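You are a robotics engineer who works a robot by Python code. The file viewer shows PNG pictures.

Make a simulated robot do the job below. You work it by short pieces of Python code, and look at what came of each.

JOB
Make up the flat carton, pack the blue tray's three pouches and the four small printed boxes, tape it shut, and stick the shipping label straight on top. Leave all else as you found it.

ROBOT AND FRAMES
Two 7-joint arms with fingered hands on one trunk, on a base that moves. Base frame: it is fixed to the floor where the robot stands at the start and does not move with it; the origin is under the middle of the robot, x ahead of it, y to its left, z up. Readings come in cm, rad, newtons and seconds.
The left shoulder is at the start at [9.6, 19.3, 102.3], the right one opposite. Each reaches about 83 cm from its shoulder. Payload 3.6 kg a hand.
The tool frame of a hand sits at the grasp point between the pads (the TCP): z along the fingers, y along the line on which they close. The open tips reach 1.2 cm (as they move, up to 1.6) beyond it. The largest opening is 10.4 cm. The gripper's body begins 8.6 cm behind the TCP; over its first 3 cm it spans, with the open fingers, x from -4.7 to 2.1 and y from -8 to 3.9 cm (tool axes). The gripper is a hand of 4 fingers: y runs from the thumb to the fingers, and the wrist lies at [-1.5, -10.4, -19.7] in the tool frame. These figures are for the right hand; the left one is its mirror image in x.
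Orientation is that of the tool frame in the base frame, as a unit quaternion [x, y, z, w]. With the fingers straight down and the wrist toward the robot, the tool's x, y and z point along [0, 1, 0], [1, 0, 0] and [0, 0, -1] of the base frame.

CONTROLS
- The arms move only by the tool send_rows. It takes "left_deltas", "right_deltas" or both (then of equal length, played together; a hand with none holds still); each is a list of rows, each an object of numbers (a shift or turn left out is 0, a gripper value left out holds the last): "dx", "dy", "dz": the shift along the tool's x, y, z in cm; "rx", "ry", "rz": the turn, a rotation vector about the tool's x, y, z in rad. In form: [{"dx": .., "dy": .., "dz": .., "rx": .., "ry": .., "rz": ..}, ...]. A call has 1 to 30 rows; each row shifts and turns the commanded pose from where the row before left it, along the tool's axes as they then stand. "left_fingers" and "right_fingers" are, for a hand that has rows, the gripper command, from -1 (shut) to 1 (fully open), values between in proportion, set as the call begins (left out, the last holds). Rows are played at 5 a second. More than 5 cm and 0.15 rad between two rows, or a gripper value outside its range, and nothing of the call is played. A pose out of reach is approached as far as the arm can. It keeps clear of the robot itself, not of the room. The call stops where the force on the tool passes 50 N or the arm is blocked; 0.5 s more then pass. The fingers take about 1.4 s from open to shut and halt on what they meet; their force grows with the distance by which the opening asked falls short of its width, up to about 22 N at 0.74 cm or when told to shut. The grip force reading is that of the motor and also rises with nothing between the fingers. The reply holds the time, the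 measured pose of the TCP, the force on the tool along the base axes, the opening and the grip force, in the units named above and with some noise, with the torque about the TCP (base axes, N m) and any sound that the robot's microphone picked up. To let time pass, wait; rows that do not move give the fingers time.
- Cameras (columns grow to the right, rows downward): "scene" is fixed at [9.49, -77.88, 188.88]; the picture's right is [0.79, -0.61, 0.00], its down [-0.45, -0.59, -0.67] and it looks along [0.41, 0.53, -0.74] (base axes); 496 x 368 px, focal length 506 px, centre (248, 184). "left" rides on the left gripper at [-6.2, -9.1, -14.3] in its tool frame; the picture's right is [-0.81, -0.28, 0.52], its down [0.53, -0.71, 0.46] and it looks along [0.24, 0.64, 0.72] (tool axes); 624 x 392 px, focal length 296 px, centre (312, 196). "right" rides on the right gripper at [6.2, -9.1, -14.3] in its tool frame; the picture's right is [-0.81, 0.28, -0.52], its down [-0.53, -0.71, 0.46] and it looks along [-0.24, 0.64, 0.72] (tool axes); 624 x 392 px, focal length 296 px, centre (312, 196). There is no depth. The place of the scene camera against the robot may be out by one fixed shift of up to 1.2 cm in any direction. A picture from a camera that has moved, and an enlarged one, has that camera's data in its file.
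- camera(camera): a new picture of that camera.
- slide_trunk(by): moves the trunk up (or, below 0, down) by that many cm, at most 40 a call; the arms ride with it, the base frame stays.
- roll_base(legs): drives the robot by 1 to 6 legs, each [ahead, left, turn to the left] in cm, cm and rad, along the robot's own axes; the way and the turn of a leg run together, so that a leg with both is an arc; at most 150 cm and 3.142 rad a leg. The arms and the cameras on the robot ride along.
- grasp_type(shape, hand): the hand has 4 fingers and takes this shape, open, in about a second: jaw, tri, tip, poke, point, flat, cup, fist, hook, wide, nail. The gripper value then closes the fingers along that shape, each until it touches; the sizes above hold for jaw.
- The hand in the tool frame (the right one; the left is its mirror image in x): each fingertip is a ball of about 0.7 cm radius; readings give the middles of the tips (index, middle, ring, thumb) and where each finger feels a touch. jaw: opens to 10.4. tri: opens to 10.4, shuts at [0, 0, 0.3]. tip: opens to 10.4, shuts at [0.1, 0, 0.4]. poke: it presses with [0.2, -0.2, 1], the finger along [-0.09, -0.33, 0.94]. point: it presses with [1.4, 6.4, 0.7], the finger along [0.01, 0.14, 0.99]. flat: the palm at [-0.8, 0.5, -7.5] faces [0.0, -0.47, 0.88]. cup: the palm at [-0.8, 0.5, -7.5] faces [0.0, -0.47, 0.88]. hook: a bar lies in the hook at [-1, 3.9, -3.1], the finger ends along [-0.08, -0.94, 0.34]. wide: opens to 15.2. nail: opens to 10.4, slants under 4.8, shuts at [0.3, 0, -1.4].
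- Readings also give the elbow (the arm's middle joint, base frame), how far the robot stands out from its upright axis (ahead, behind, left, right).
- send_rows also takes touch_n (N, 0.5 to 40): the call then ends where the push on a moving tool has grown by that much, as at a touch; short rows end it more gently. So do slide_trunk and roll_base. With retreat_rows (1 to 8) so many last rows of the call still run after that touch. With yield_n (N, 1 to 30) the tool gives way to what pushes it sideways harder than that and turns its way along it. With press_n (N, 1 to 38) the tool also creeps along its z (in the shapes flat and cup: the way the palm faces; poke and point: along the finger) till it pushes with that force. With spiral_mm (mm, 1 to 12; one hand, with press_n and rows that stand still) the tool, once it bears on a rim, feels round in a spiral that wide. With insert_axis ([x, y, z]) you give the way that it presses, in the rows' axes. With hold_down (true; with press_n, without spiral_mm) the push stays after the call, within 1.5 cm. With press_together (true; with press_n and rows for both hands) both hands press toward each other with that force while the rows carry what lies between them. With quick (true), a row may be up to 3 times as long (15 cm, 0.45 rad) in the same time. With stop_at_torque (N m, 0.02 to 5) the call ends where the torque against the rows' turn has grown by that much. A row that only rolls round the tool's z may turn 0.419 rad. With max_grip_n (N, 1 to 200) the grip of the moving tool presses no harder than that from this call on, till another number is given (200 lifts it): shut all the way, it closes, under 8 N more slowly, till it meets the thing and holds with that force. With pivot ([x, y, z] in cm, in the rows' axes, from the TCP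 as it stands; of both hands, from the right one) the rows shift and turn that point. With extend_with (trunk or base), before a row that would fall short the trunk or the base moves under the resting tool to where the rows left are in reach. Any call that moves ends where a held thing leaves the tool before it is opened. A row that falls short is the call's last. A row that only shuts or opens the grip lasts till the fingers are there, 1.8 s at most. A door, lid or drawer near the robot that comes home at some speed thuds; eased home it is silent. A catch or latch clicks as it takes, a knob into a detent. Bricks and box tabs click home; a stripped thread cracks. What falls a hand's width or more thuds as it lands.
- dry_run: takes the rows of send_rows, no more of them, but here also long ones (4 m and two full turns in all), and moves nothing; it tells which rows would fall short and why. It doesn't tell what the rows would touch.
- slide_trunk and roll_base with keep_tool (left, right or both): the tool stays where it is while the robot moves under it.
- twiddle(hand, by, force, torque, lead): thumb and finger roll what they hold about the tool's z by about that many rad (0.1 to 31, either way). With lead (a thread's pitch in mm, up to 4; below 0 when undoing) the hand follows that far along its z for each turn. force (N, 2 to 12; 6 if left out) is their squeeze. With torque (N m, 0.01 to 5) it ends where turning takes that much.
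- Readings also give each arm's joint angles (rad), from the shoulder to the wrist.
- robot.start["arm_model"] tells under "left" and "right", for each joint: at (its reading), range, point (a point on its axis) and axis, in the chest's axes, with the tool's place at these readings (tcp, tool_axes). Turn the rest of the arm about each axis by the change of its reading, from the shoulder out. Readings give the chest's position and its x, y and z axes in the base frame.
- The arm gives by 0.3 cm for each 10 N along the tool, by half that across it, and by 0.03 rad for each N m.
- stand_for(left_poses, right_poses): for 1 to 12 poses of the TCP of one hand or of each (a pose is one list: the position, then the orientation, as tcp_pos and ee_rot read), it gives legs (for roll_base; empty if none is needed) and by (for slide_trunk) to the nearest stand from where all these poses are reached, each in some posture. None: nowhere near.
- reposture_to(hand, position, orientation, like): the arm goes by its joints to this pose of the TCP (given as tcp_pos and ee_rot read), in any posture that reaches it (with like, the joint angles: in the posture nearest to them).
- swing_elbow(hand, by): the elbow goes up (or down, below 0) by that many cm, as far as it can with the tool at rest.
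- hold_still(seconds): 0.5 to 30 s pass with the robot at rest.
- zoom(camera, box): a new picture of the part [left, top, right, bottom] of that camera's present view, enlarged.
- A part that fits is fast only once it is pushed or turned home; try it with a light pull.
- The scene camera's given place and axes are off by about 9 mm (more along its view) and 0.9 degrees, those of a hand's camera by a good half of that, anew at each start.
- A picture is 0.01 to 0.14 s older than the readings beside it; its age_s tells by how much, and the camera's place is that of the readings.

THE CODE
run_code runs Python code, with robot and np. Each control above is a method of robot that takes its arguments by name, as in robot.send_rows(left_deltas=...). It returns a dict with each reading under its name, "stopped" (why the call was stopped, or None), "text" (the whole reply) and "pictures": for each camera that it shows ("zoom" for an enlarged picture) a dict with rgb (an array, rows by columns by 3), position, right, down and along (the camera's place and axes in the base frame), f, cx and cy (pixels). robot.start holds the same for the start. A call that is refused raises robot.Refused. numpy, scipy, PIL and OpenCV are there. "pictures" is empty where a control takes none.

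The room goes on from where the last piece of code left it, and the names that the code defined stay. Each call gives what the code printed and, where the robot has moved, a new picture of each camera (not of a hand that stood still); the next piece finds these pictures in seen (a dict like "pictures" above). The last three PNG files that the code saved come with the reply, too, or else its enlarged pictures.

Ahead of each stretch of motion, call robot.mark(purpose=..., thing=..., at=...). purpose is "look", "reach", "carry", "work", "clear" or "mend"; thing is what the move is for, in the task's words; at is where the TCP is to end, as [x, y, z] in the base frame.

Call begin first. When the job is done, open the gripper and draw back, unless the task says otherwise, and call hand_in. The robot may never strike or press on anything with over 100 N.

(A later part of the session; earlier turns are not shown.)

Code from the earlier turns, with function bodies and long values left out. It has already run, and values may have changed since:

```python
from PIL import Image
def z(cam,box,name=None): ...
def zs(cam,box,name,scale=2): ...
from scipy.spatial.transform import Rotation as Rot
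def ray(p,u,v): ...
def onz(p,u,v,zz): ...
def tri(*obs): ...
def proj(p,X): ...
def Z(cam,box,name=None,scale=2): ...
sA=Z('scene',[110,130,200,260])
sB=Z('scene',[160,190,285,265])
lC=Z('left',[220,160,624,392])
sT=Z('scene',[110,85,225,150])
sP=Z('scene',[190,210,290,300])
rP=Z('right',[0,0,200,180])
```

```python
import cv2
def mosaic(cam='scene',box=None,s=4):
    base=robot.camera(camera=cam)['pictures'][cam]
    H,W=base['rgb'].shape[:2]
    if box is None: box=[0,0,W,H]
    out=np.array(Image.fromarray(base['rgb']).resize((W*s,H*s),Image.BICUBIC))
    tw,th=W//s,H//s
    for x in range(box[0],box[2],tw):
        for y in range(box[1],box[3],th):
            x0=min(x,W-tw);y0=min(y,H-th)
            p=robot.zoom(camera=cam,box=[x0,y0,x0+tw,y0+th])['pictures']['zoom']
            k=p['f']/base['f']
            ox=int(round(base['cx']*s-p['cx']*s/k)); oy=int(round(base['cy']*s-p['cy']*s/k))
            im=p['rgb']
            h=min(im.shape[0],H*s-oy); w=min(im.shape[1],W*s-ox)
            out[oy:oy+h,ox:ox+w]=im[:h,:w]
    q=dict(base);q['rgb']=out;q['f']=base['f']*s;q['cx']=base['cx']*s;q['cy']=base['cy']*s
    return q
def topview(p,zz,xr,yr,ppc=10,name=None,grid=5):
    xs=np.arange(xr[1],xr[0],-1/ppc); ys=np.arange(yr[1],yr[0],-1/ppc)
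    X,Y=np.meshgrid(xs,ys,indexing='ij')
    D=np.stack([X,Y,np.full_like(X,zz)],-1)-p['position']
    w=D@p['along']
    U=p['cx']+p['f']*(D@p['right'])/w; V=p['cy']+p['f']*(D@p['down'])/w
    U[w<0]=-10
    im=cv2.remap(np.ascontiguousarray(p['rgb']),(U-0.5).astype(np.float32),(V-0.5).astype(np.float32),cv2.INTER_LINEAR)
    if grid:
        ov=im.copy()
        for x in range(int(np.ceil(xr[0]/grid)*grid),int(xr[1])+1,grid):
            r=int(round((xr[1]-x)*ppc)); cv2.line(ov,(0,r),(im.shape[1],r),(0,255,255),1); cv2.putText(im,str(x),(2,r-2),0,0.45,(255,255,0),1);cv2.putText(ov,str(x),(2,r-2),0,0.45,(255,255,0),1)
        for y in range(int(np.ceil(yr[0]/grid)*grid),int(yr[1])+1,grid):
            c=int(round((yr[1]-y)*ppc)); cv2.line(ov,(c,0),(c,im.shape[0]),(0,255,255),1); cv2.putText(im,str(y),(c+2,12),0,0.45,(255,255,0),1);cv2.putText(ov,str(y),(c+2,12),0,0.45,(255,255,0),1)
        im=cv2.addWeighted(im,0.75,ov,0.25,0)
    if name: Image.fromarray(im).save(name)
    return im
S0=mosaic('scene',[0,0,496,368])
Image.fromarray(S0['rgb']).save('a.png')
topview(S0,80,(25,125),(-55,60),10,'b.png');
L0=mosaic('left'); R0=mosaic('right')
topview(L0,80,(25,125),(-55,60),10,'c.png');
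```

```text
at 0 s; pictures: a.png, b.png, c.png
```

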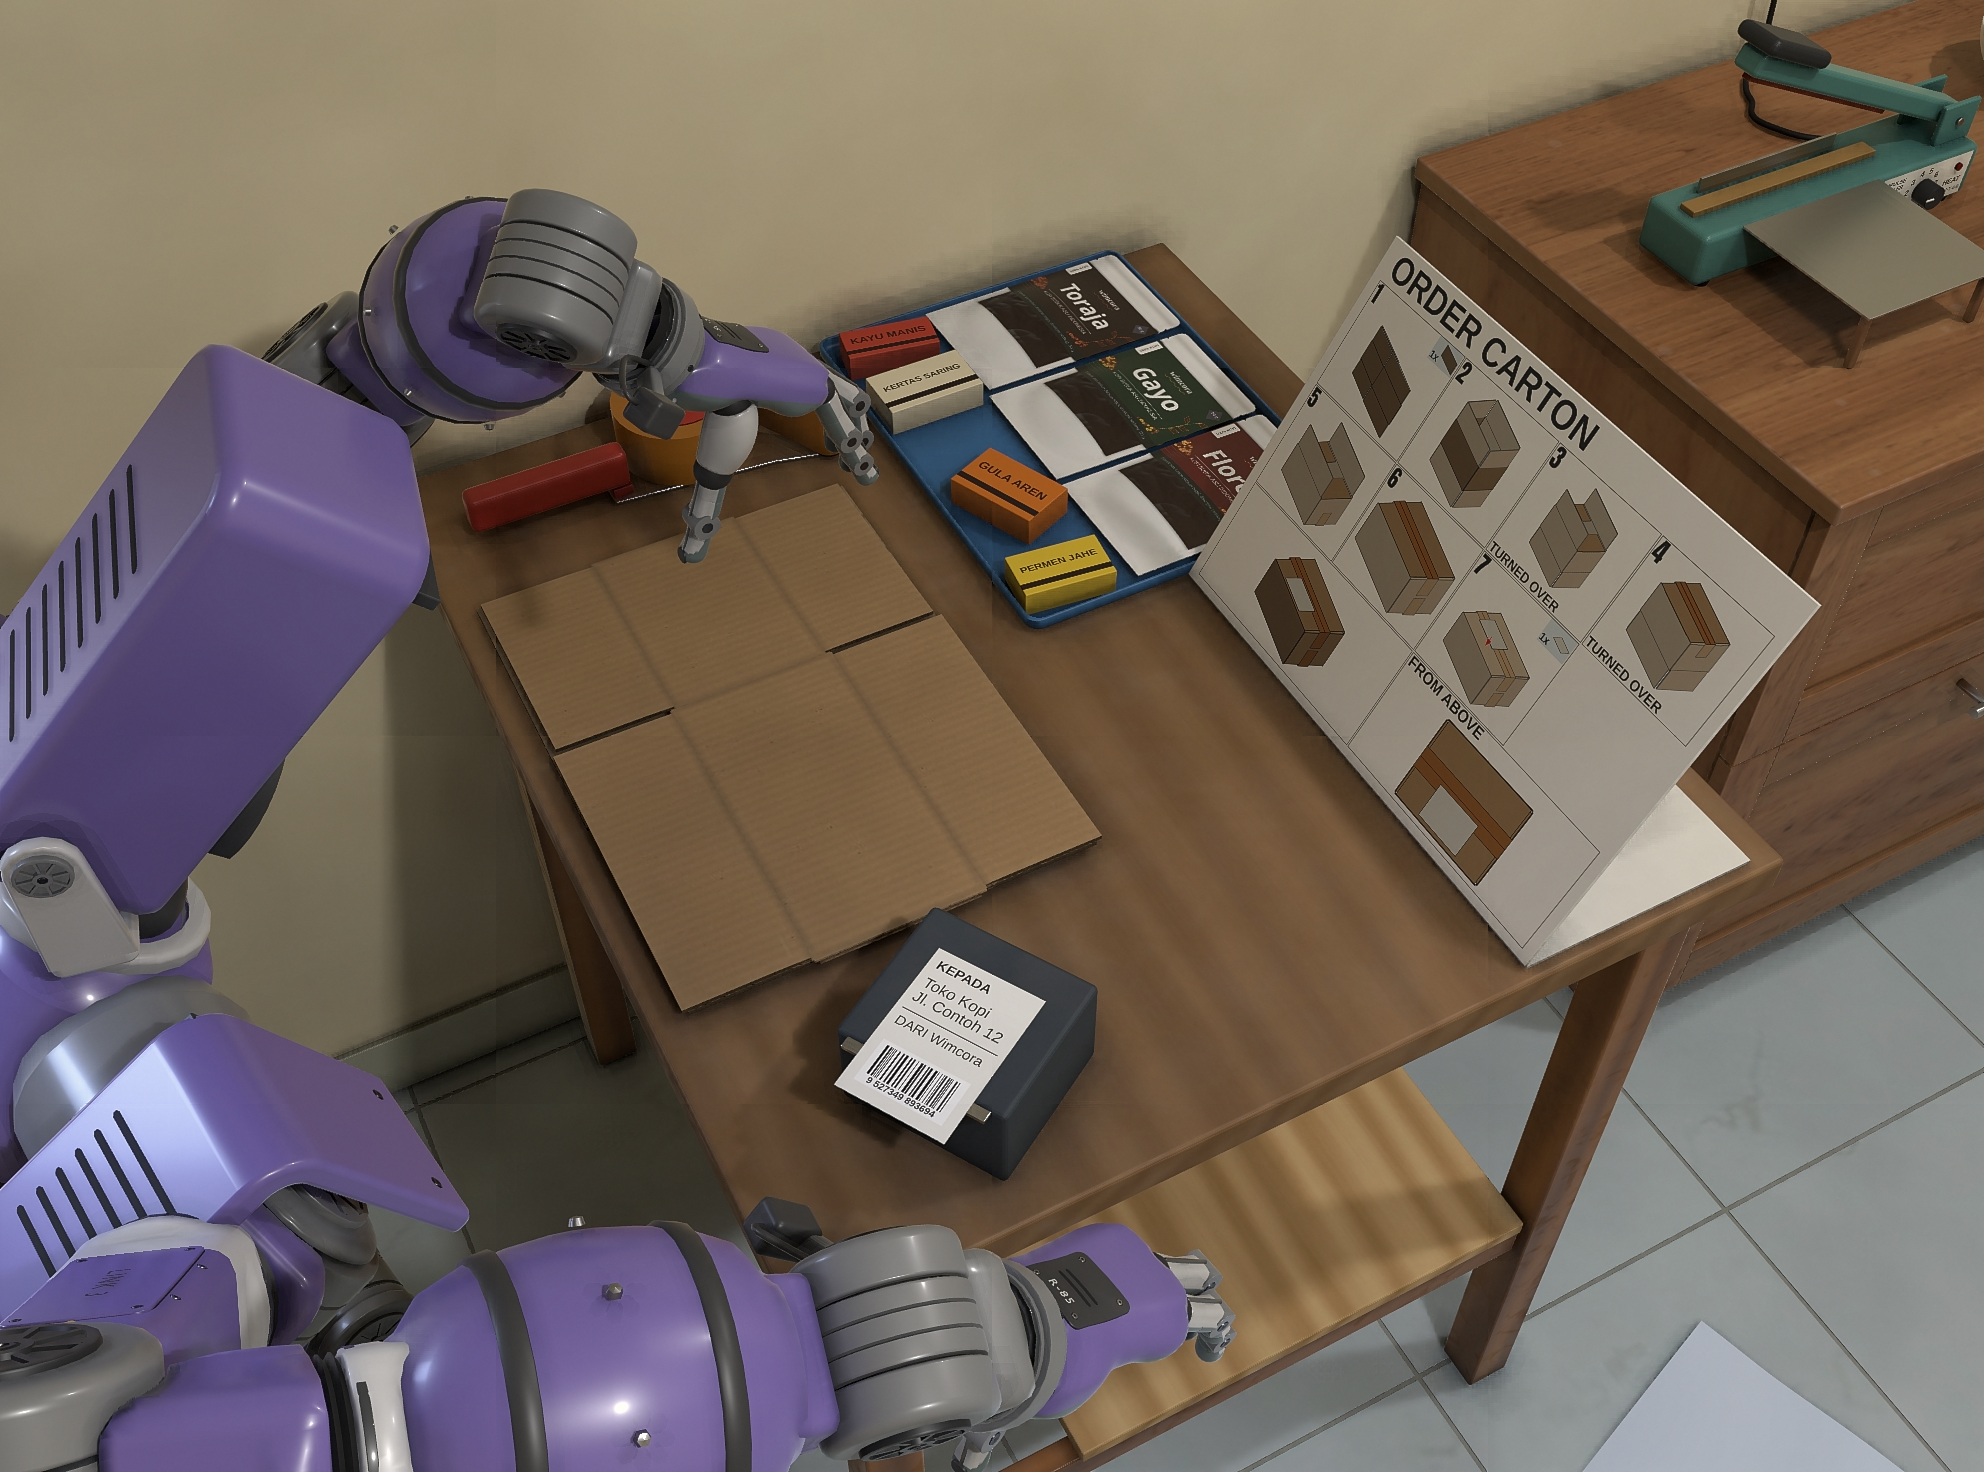

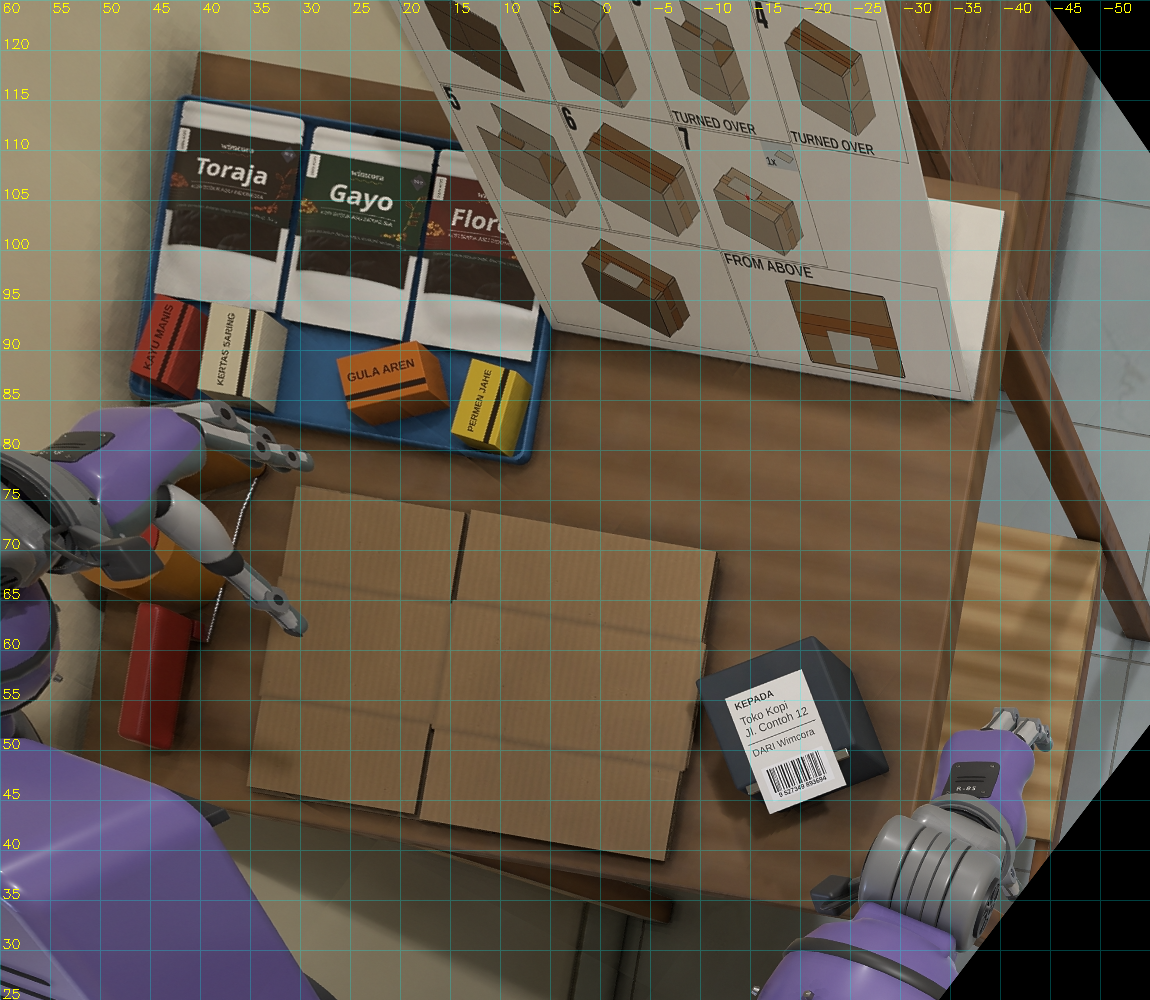

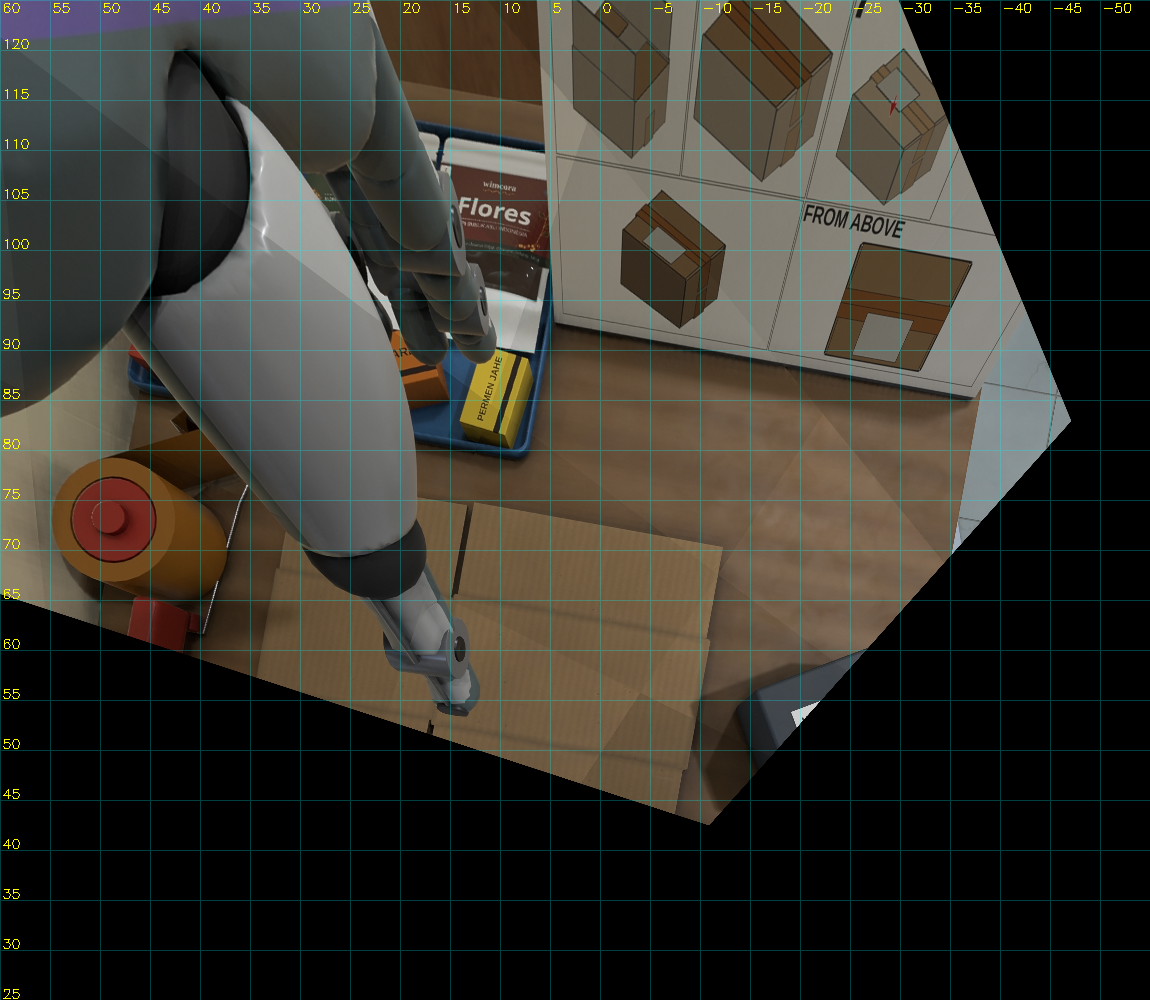

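```python
import time
AM=robot.start['arm_model']
ST=dict(robot.start)
def chest(st=None):
    st=st or ST
    return np.array(st['chest position'],float),np.array(st['chest axes'],float).T
def fk(hand,q,ch=None):
    m=AM[hand]; Rc=np.eye(3); t=np.zeros(3); pts=[];axs=[]
    for i in range(7):
        p=np.array(m['point'][i]);a=np.array(m['axis'][i]);a=a/np.linalg.norm(a)
        pts.append(Rc@p+t);axs.append(Rc@a)
        Ri=Rot.from_rotvec(a*(q[i]-m['at'][i])).as_matrix()
        t=Rc@(p-Ri@p)+t; Rc=Rc@Ri
    P=Rc@np.array(m['tcp'])+t; Rt=Rc@np.array(m['tool_axes']).T
    cp,cR=ch or chest()
    return cR@P+cp,cR@Rt,np.array(pts)@cR.T+cp,np.array(axs)@cR.T
for h in ('left','right'):
    P,R_,pts,axs=fk(h,ST[h+'_joint angles']); print(h,P,R_,pts,axs,sep='\n')
im=S0['rgb'].copy()
for h in ('left','right'):
    P,R_,pts,axs=fk(h,ST[h+'_joint angles'])
    Pm=np.array(ST[h+'_tcp_pos']);Rm=Rot.from_quat(ST[h+'_ee_rot']).as_matrix()
    for X in list(pts)+[P]+[Pm+Rm@np.array(t) for t in ST[h+'_fingertips']]:
        u=proj(S0,X); cv2.circle(im,(int(u[0]),int(u[1])),5,(0,255,0),-1)
Image.fromarray(im).save('a.png')
Z('scene',[112,135,162,205],'b.png');Z('scene',[160,215,230,260],'c.png');
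```

```text
left
[ 54.85   2.4  109.22]
[[-0.  1. -0.]
 [ 1.  0.  0.]
 [ 0. -0. -1.]]
[[  9.53  12.4  102.32]
 [  9.53  19.2  102.32]
 [ 18.27  21.88 104.37]
 [ 38.93  25.82 110.92]
 [ 42.54  19.36 117.13]
 [ 44.45   3.87 128.97]
 [ 47.74   3.88 124.57]]
[[ 0.   -1.    0.  ]
 [-0.23  0.    0.97]
 [-0.93 -0.29 -0.22]
 [ 0.35 -0.54 -0.77]
 [-0.1   0.79 -0.6 ]
 [-0.7  -0.49 -0.52]
 [-0.6  -0.    0.8 ]]
right
[ 37.26 -46.76  99.73]
[[ 0.  1. -0.]
 [ 1.  0.  0.]
 [ 0. -0. -1.]]
[[  9.53 -12.52 102.32]
 [  9.53 -19.32 102.32]
 [  6.09 -24.46 109.34]
 [  0.48 -38.05 125.75]
 [  8.91 -42.75 125.12]
 [ 26.83 -48.27 119.46]
 [ 30.14 -48.27 115.06]]
[[ 0.   -1.    0.  ]
 [-0.9   0.   -0.44]
 [-0.37 -0.55  0.75]
 [ 0.4   0.63  0.66]
 [ 0.92 -0.28 -0.29]
 [ 0.36  0.89  0.27]
 [ 0.6   0.   -0.8 ]]
at 0 s; pictures: a.png, b.png, c.png
```

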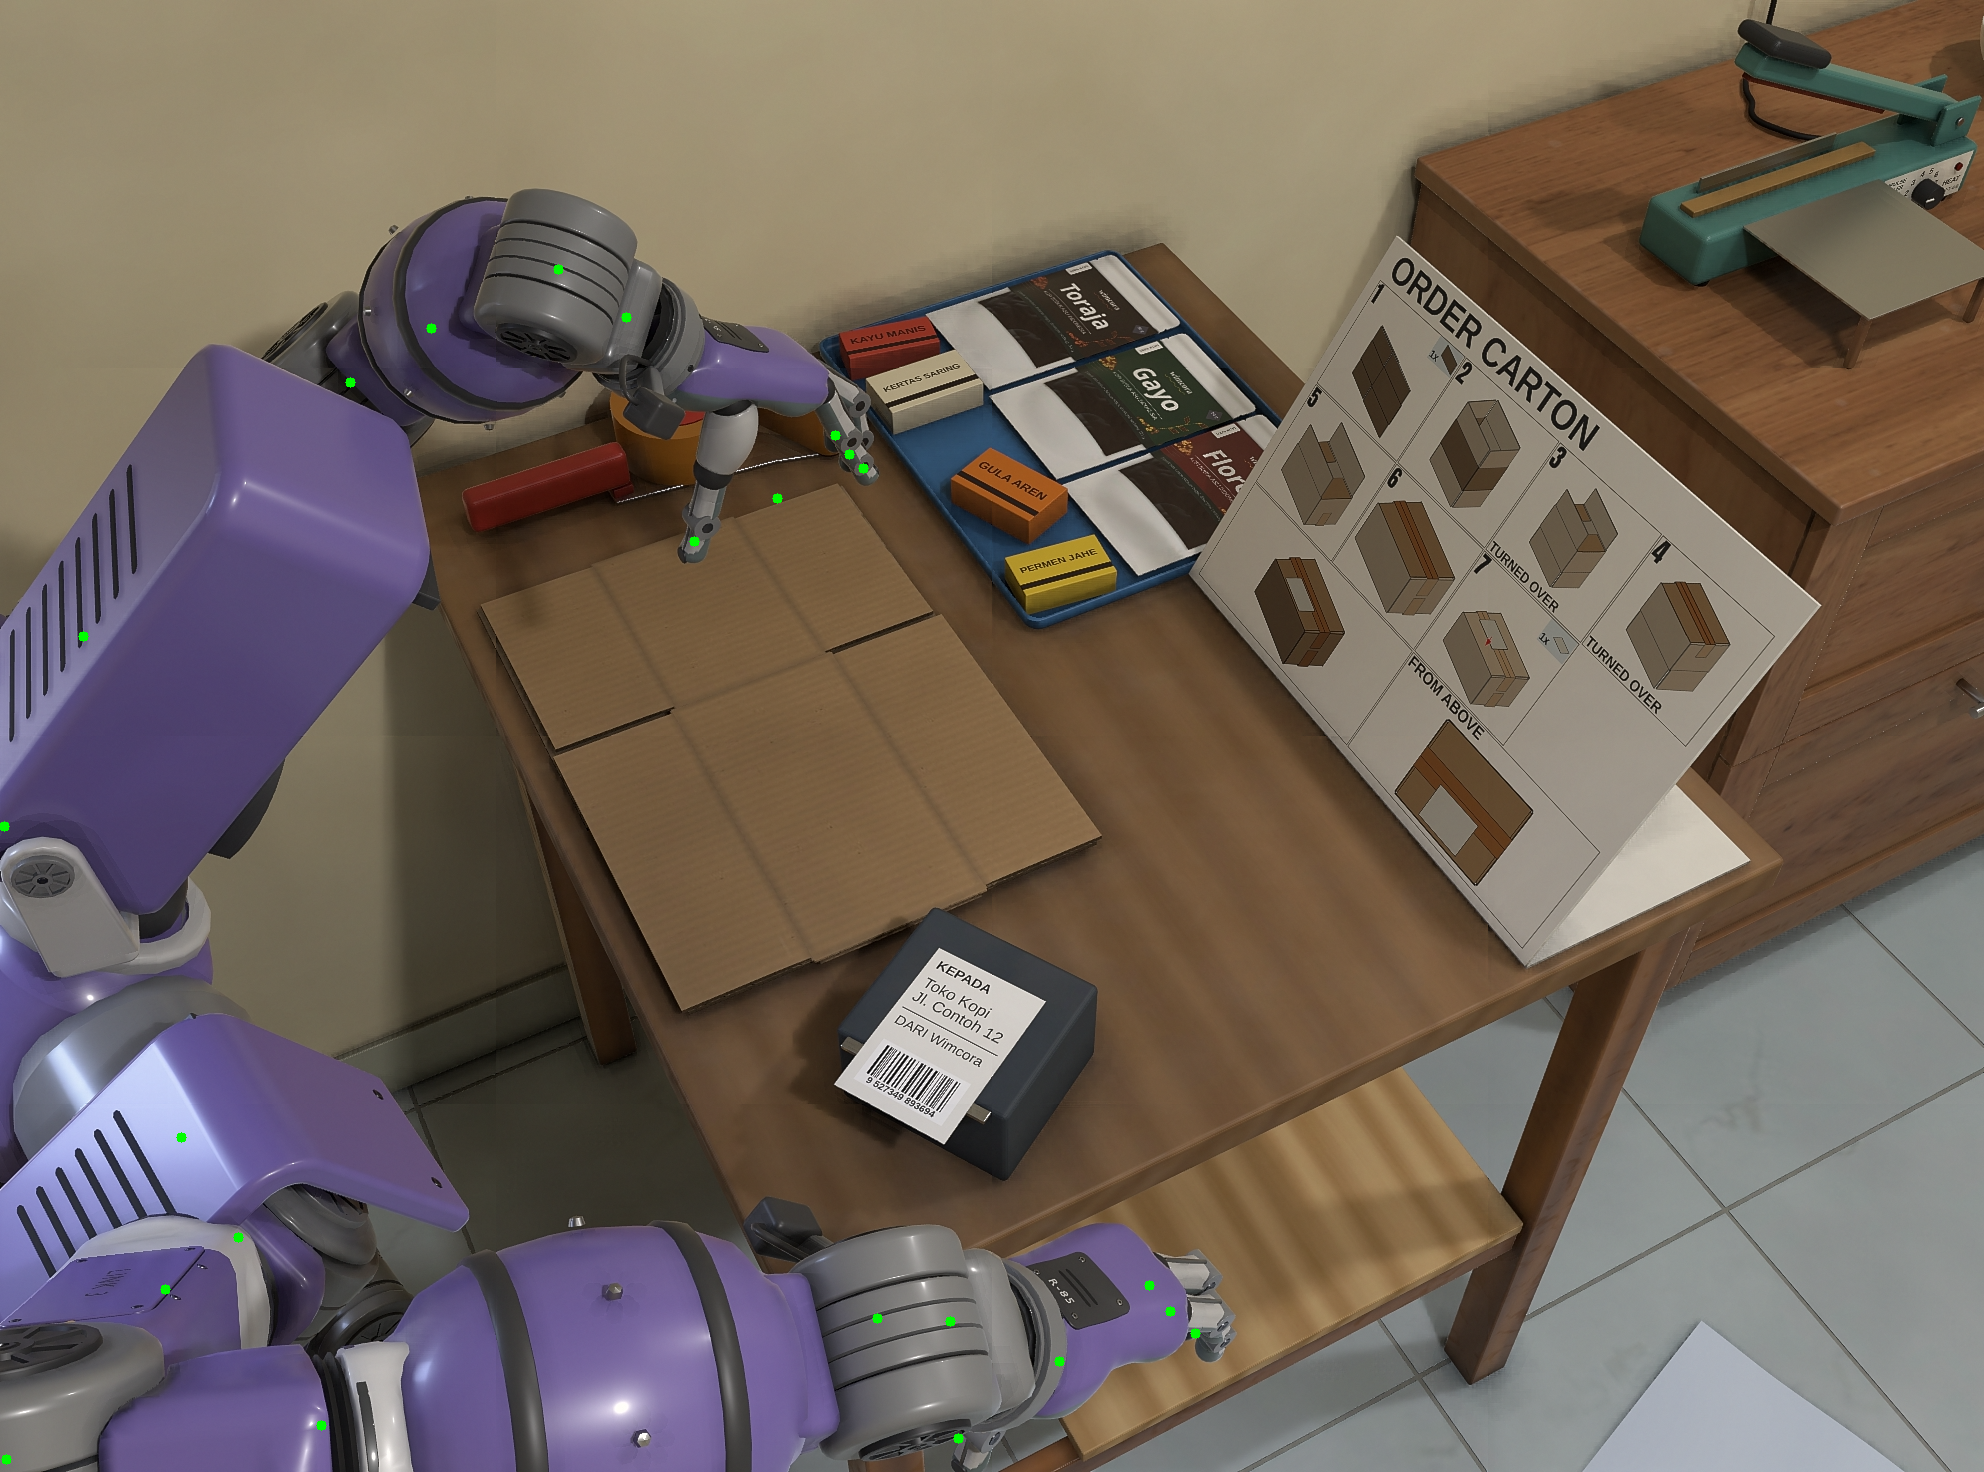

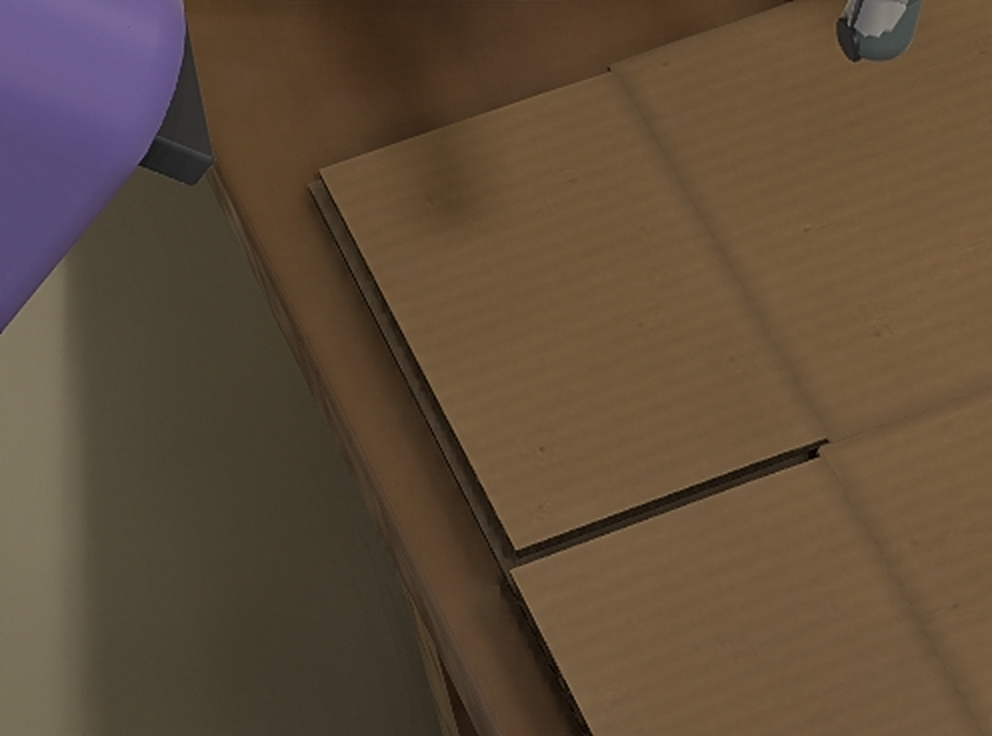

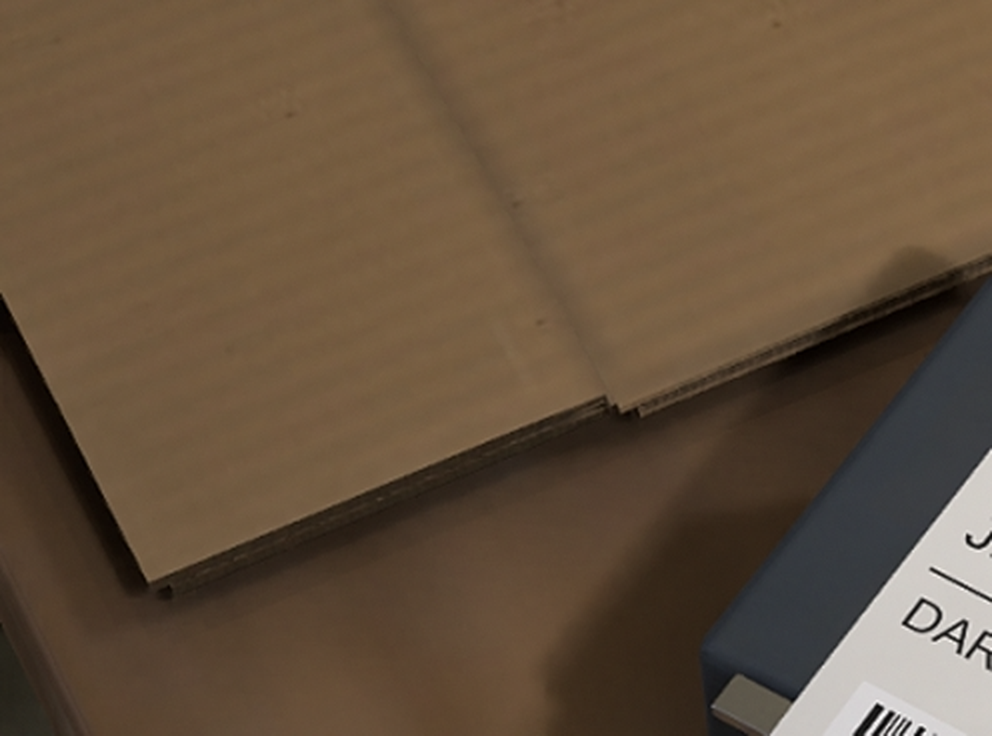

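```python
Z('right',[10,0,114,65],'a.png');Z('left',[270,10,374,75],'b.png');Z('scene',[150,160,232,221],'c.png');
```

```text
at 0 s; pictures: a.png, b.png, c.png
```

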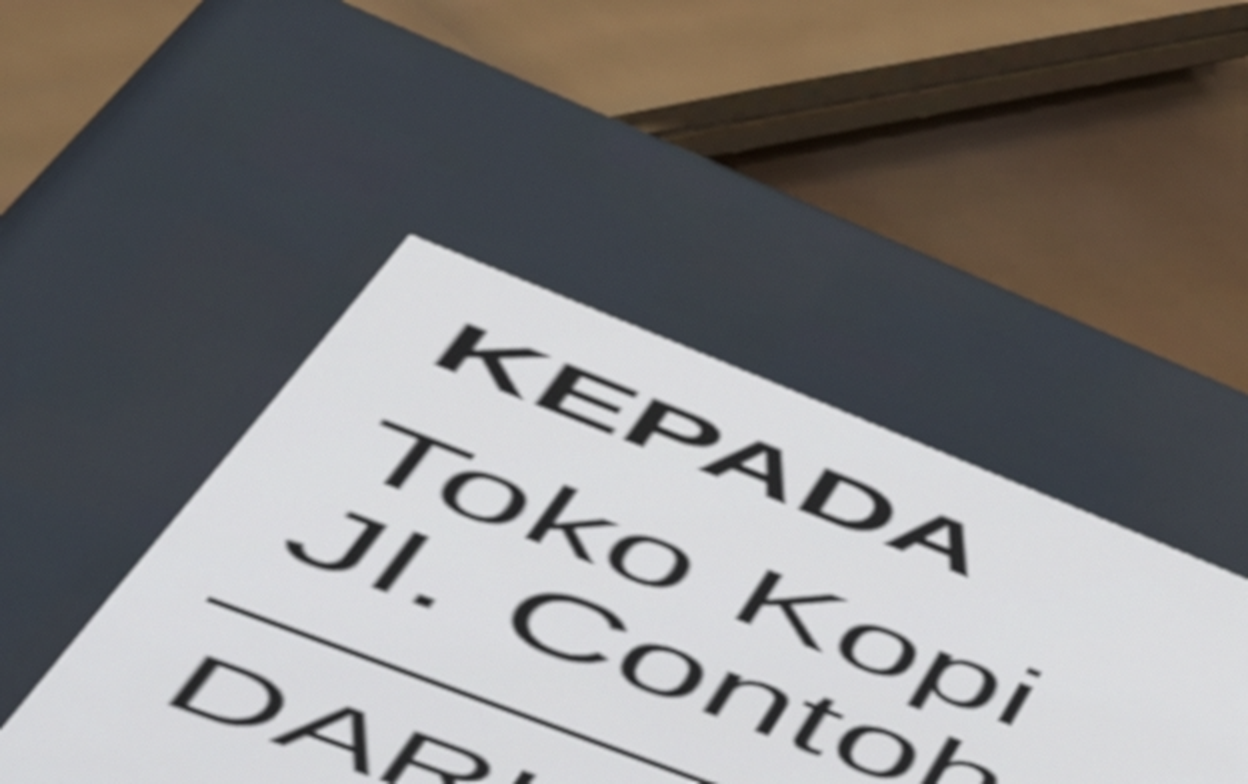

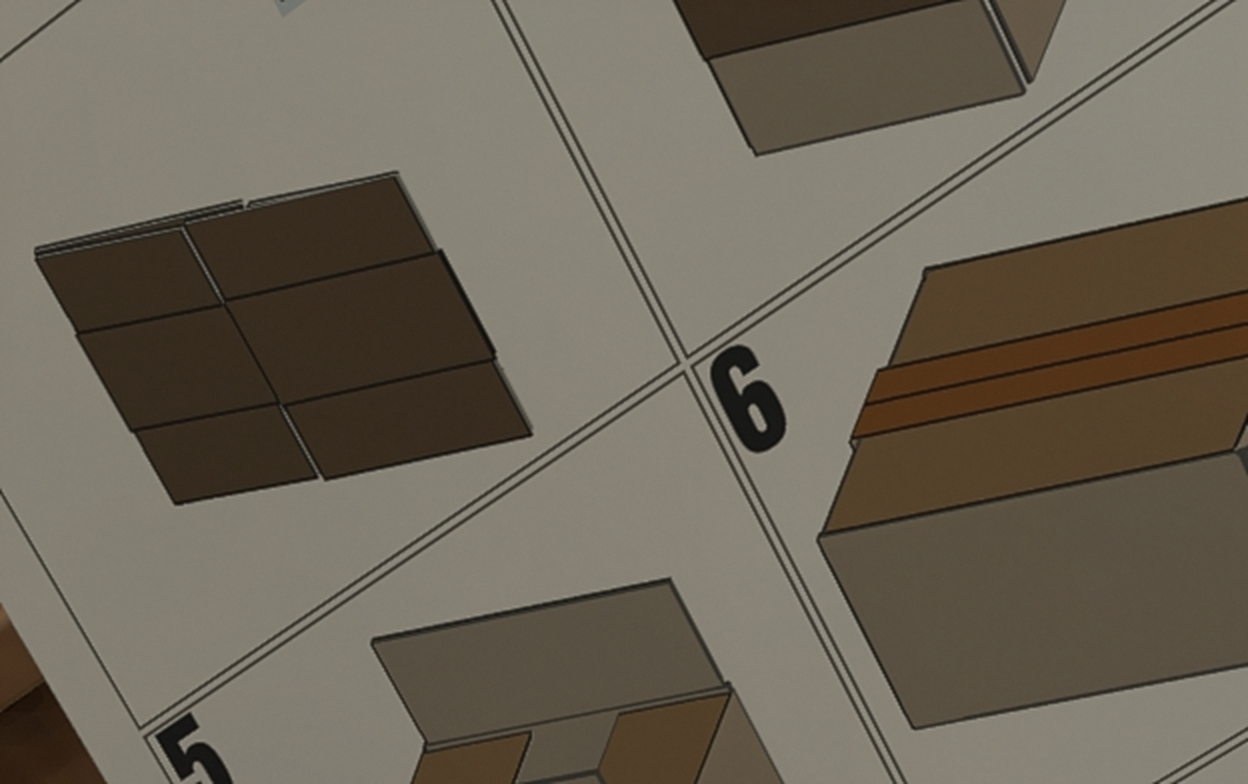

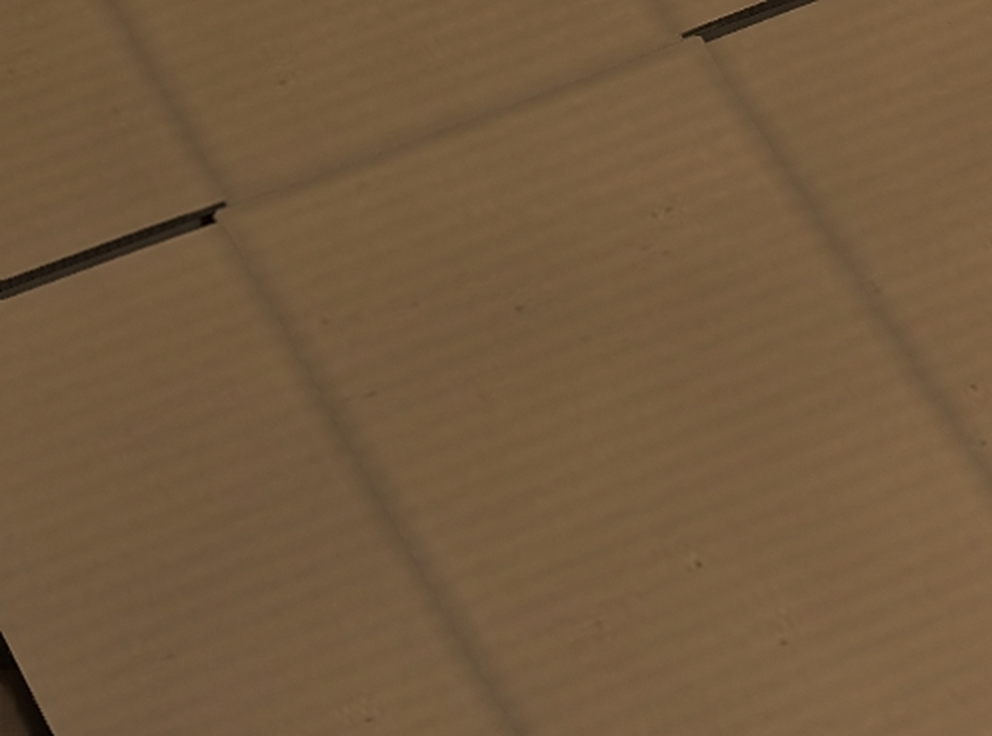

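```python
rE=Z('right',[30,0,134,65],'a.png')
g=rE['rgb'].astype(float); g=np.clip((g/ g.max())**0.6*255,0,255).astype(np.uint8)
Image.fromarray(g[:200,400:1150]).resize((1500,400),Image.LANCZOS).save('a.png')
print('label corner',tri((sP,466,622),(rP,409,564))[0],'shadow',onz(sP,375,620,79.8),onz(rP,190,622,79.8))
print('label corner NL',onz(sP,238,498,87.6),'shadow',onz(sP,147,513,79.8))
X=np.array([66,-12,80.8])
print(proj(rE,X),proj(rE,X-[0,0,1]),proj(rE,X+[1,-0.17,0]),proj(rE,X+[0.17,1,0]))
```

```text
label corner [ 44.03 -28.26  87.75] shadow [ 44.58 -22.81  79.8 ] [ 44.41 -22.43  79.8 ]
label corner NL [ 41.28 -21.12  87.6 ] shadow [ 41.21 -15.5   79.8 ]
[822.48  43.29] [822.92 121.24] [899.01  28.41] [748.63 -20.43]
at 0 s; pictures: a.png
```

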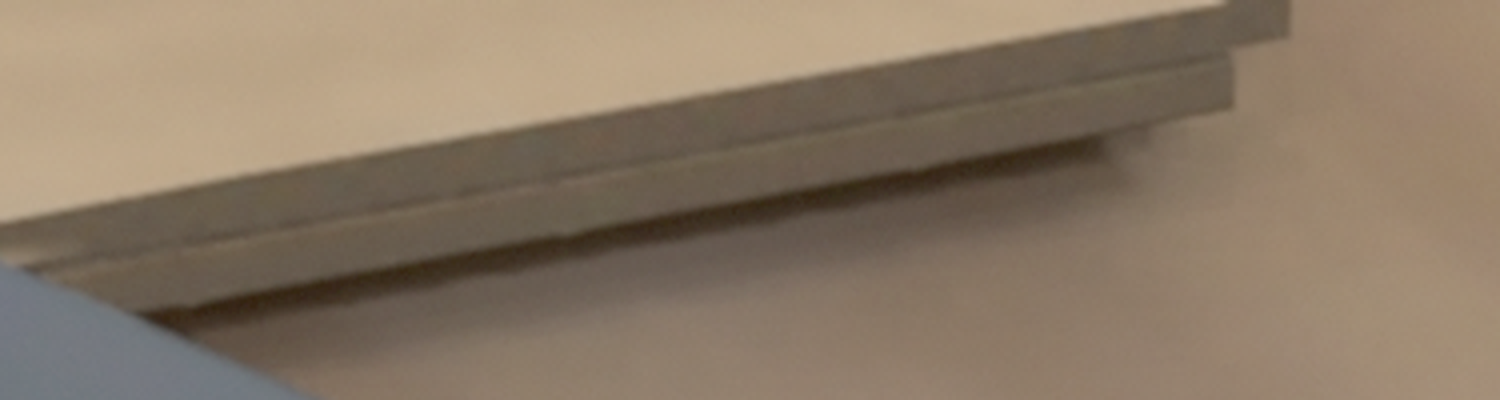

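```python
PHI=np.radians(-9.6)
RT=Rot.from_euler('z',PHI).as_matrix()
def B(u,v=None,w=None):
    X=np.array(u if v is None else [u,v,w],float); return RT@X
def Tb(X): return RT.T@np.array(X,float)
def unit(a): a=np.array(a,float); return a/np.linalg.norm(a)
def Rx(d): return Rot.from_euler('x',d,degrees=True).as_matrix()
def Ry(d): return Rot.from_euler('y',d,degrees=True).as_matrix()
def Rz(d): return Rot.from_euler('z',d,degrees=True).as_matrix()
def ori(zv,yv):
    zv=unit(zv);yv=np.array(yv,float);yv=unit(yv-zv*(yv@zv));return np.column_stack([np.cross(yv,zv),yv,zv])
DOWN=ori([0,0,-1],[1,0,0])
# all poses below are (position, rotation) in the table frame
def meas(h): return Tb(ST[h+'_tcp_pos']),RT.T@Rot.from_quat(ST[h+'_ee_rot']).as_matrix()
CMD={h:meas(h) for h in ('left','right')}
def pose7(p): return [float(x) for x in list(B(p[0]))+list(Rot.from_matrix(RT@p[1]).as_quat())]
def interp(a,b,t):
    rv=Rot.from_matrix(a[1].T@b[1]).as_rotvec()
    return (np.array(a[0])+(np.array(b[0])-a[0])*t,a[1]@Rot.from_rotvec(rv*t).as_matrix())
def cost(a,b,st,sr): return max(np.linalg.norm(np.array(b[0])-a[0])/st,Rot.from_matrix(a[1].T@b[1]).magnitude()/sr)
def dens(start,wps,st=4.0,sr=0.13):
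    out=[];a=start
    for b in wps:
        n=max(1,int(np.ceil(cost(a,b,st,sr)-1e-6)))
        out+=[interp(a,b,(i+1)/n) for i in range(n)];a=b
    return out
def dens2(wl,wr,st=4.0,sr=0.13):
    L=[];R=[];a=CMD['left'];c=CMD['right']
    for b,d in zip(wl,wr):
        n=max(1,int(np.ceil(max(cost(a,b,st,sr),cost(c,d,st,sr))-1e-6)))
        L+=[interp(a,b,(i+1)/n) for i in range(n)];R+=[interp(c,d,(i+1)/n) for i in range(n)];a=b;c=d
    return L,R
def rows(start,ps):
    out=[];a=start
    for b in ps:
        d=a[1].T@(np.array(b[0])-a[0]);r=Rot.from_matrix(a[1].T@b[1]).as_rotvec()
        out.append(dict(zip(('dx','dy','dz','rx','ry','rz'),[float(round(x,5)) for x in list(d)+list(r)])));a=b
    return out
def upd(r):
    for k,v in r.items():
        if k not in('pictures',): ST[k]=v
    return r
def tips(h):
    p,R_=meas(h); return np.array(ST[h+'_fingertips'])@R_.T+p
def rep(r,hs=('left','right')):
    print('t',r.get('clock'),'stopped:',r.get('stopped'))
    for h in hs:
        p,R_=meas(h);c=CMD[h]
        print(' ',h,'p',p,'err',p-c[0],'%.1fdeg'%np.degrees(Rot.from_matrix(c[1].T@R_).magnitude()),'F',Tb(ST[h+'_force']),'M',Tb(ST[h+'_moment']),'gap',ST[h+'_finger_gap'],'grip',ST[h+'_grasp_force'],'\n      q',np.array(ST[h+'_joint angles']),'elbow',Tb(ST[h+'_elbow']))
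    known=('clock','left_tcp','left_ee','left_force:','left_moment','left_finger_gap','left_grasp','left_shape','left_fingertips','left_joint','left_elbow','right_tcp','right_ee','right_force:','right_moment','right_finger_gap','right_grasp','right_shape','right_fingertips','right_joint','right_elbow','trunk travel','robot x','stands out','chest')
    for l in r['text'].split('\n'):
        if l.strip() and not l.startswith(known): print('  >',l)
def play(L=None,R=None,lf=None,rf=None,quiet=False,**kw):
    n=len(L or R);r=None
    nch=int(np.ceil(n/30));sz=int(np.ceil(n/nch))
    for i in range(0,n,sz):
        a=dict(kw)
        if L:
            a['left_deltas']=rows(CMD['left'],L[i:i+sz])
            if lf is not None:a['left_fingers']=lf
        if R:
            a['right_deltas']=rows(CMD['right'],R[i:i+sz])
            if rf is not None:a['right_fingers']=rf
        r=upd(robot.send_rows(**a))
        if L:CMD['left']=L[i:i+sz][-1]
        if R:CMD['right']=R[i:i+sz][-1]
        if r['stopped']:break
    if not quiet or r['stopped']: rep(r,[h for h,x in(('left',L),('right',R)) if x])
    if r['stopped'] or 'press_n' in kw or 'yield_n' in kw:
        for h,x in(('left',L),('right',R)):
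            if x:CMD[h]=meas(h)
    return r
def go(h,wps,f=None,st=4.0,sr=0.13,**kw):
    ps=dens(CMD[h],wps,st,sr)
    return play(L=ps,lf=f,**kw) if h=='left' else play(R=ps,rf=f,**kw)
def dry(wl=None,wr=None):
    a={}
    if wl and wr and len(wl)!=len(wr):
        dry(wl,None);return dry(None,wr)
    if wl:a['left_deltas']=rows(CMD['left'],wl)
    if wr:a['right_deltas']=rows(CMD['right'],wr)
    r=robot.dry_run(**a);print(r['text']);return r
def mark(purpose,thing,at): robot.mark(purpose=purpose,thing=thing,at=[float(round(x,1)) for x in B(at)])
FD=unit([0,0.88,0.47]);PN=unit([0,-0.47,0.88])
def paddle(fdir,pnorm):
    f=unit(fdir);n=np.array(pnorm,float);n=unit(n-f*(n@f))
    return np.column_stack([np.cross(f,n),f,n])@np.column_stack([np.cross(FD,PN),FD,PN]).T
def at(pt,R_,local): return (np.array(pt,float)-R_@np.array(local,float),R_)
TIPF=np.array([0,10.4,-1.9])
wl=[at([54,43.5,88],paddle([0,0,-1],[0,-1,0]),TIPF),at([54,43.5,80.5],paddle([0,0,-1],[0,-1,0]),TIPF)]
wr=[at([52,-2,92],paddle([0,0,-1],[0,1,0]),TIPF),at([52,-2,80.5],paddle([0,0,-1],[0,1,0]),TIPF)]
r=dry(wl,wr);print({k:v for k,v in r.items() if k not in('text','pictures')})
print(robot.stand_for(left_poses=[pose7(p) for p in wl],right_poses=[pose7(p) for p in wr])['text'])
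```

```text
right hand would fall short: row 1, 2 (row 1: joint 2, 7 at its end (1 is at the shoulder); short by 41.4 cm and 1.815 rad; another posture of the arm reaches the last pose; with extend_with the robot looks for a place from which the rows are in reach)
left fingertips at the last pose, as now bent (base frame): [[60.5, 29.9, 83.5], [58.8, 30.1, 83.3], [57.2, 30.8, 83.4], [59.0, 24.6, 93.8]]
right fingertips at the last pose, as now bent (base frame): [[52.2, -6.6, 83.7], [50.6, -6.3, 83.6], [48.8, -6.4, 83.8], [52.5, -1.2, 94.1]]
{'stopped': None, 'right hand would fall short': 'row 1, 2 (row 1: joint 2, 7 at its end (1 is at the shoulder); short by 41.4 cm and 1.815 rad; another posture of the arm reaches the last pose; with extend_with the robot looks for a place from which the rows are in reach)', 'left fingertips at the last pose, as now bent (base frame)': [[60.5, 29.9, 83.5], [58.8, 30.1, 83.3], [57.2, 30.8, 83.4], [59.0, 24.6, 93.8]], 'right fingertips at the last pose, as now bent (base frame)': [[52.2, -6.6, 83.7], [50.6, -6.3, 83.6], [48.8, -6.4, 83.8], [52.5, -1.2, 94.1]]}
legs: [[7.5, 7.5, 0.0]]
by: 0.0
at 0 s; pictures: scene
```

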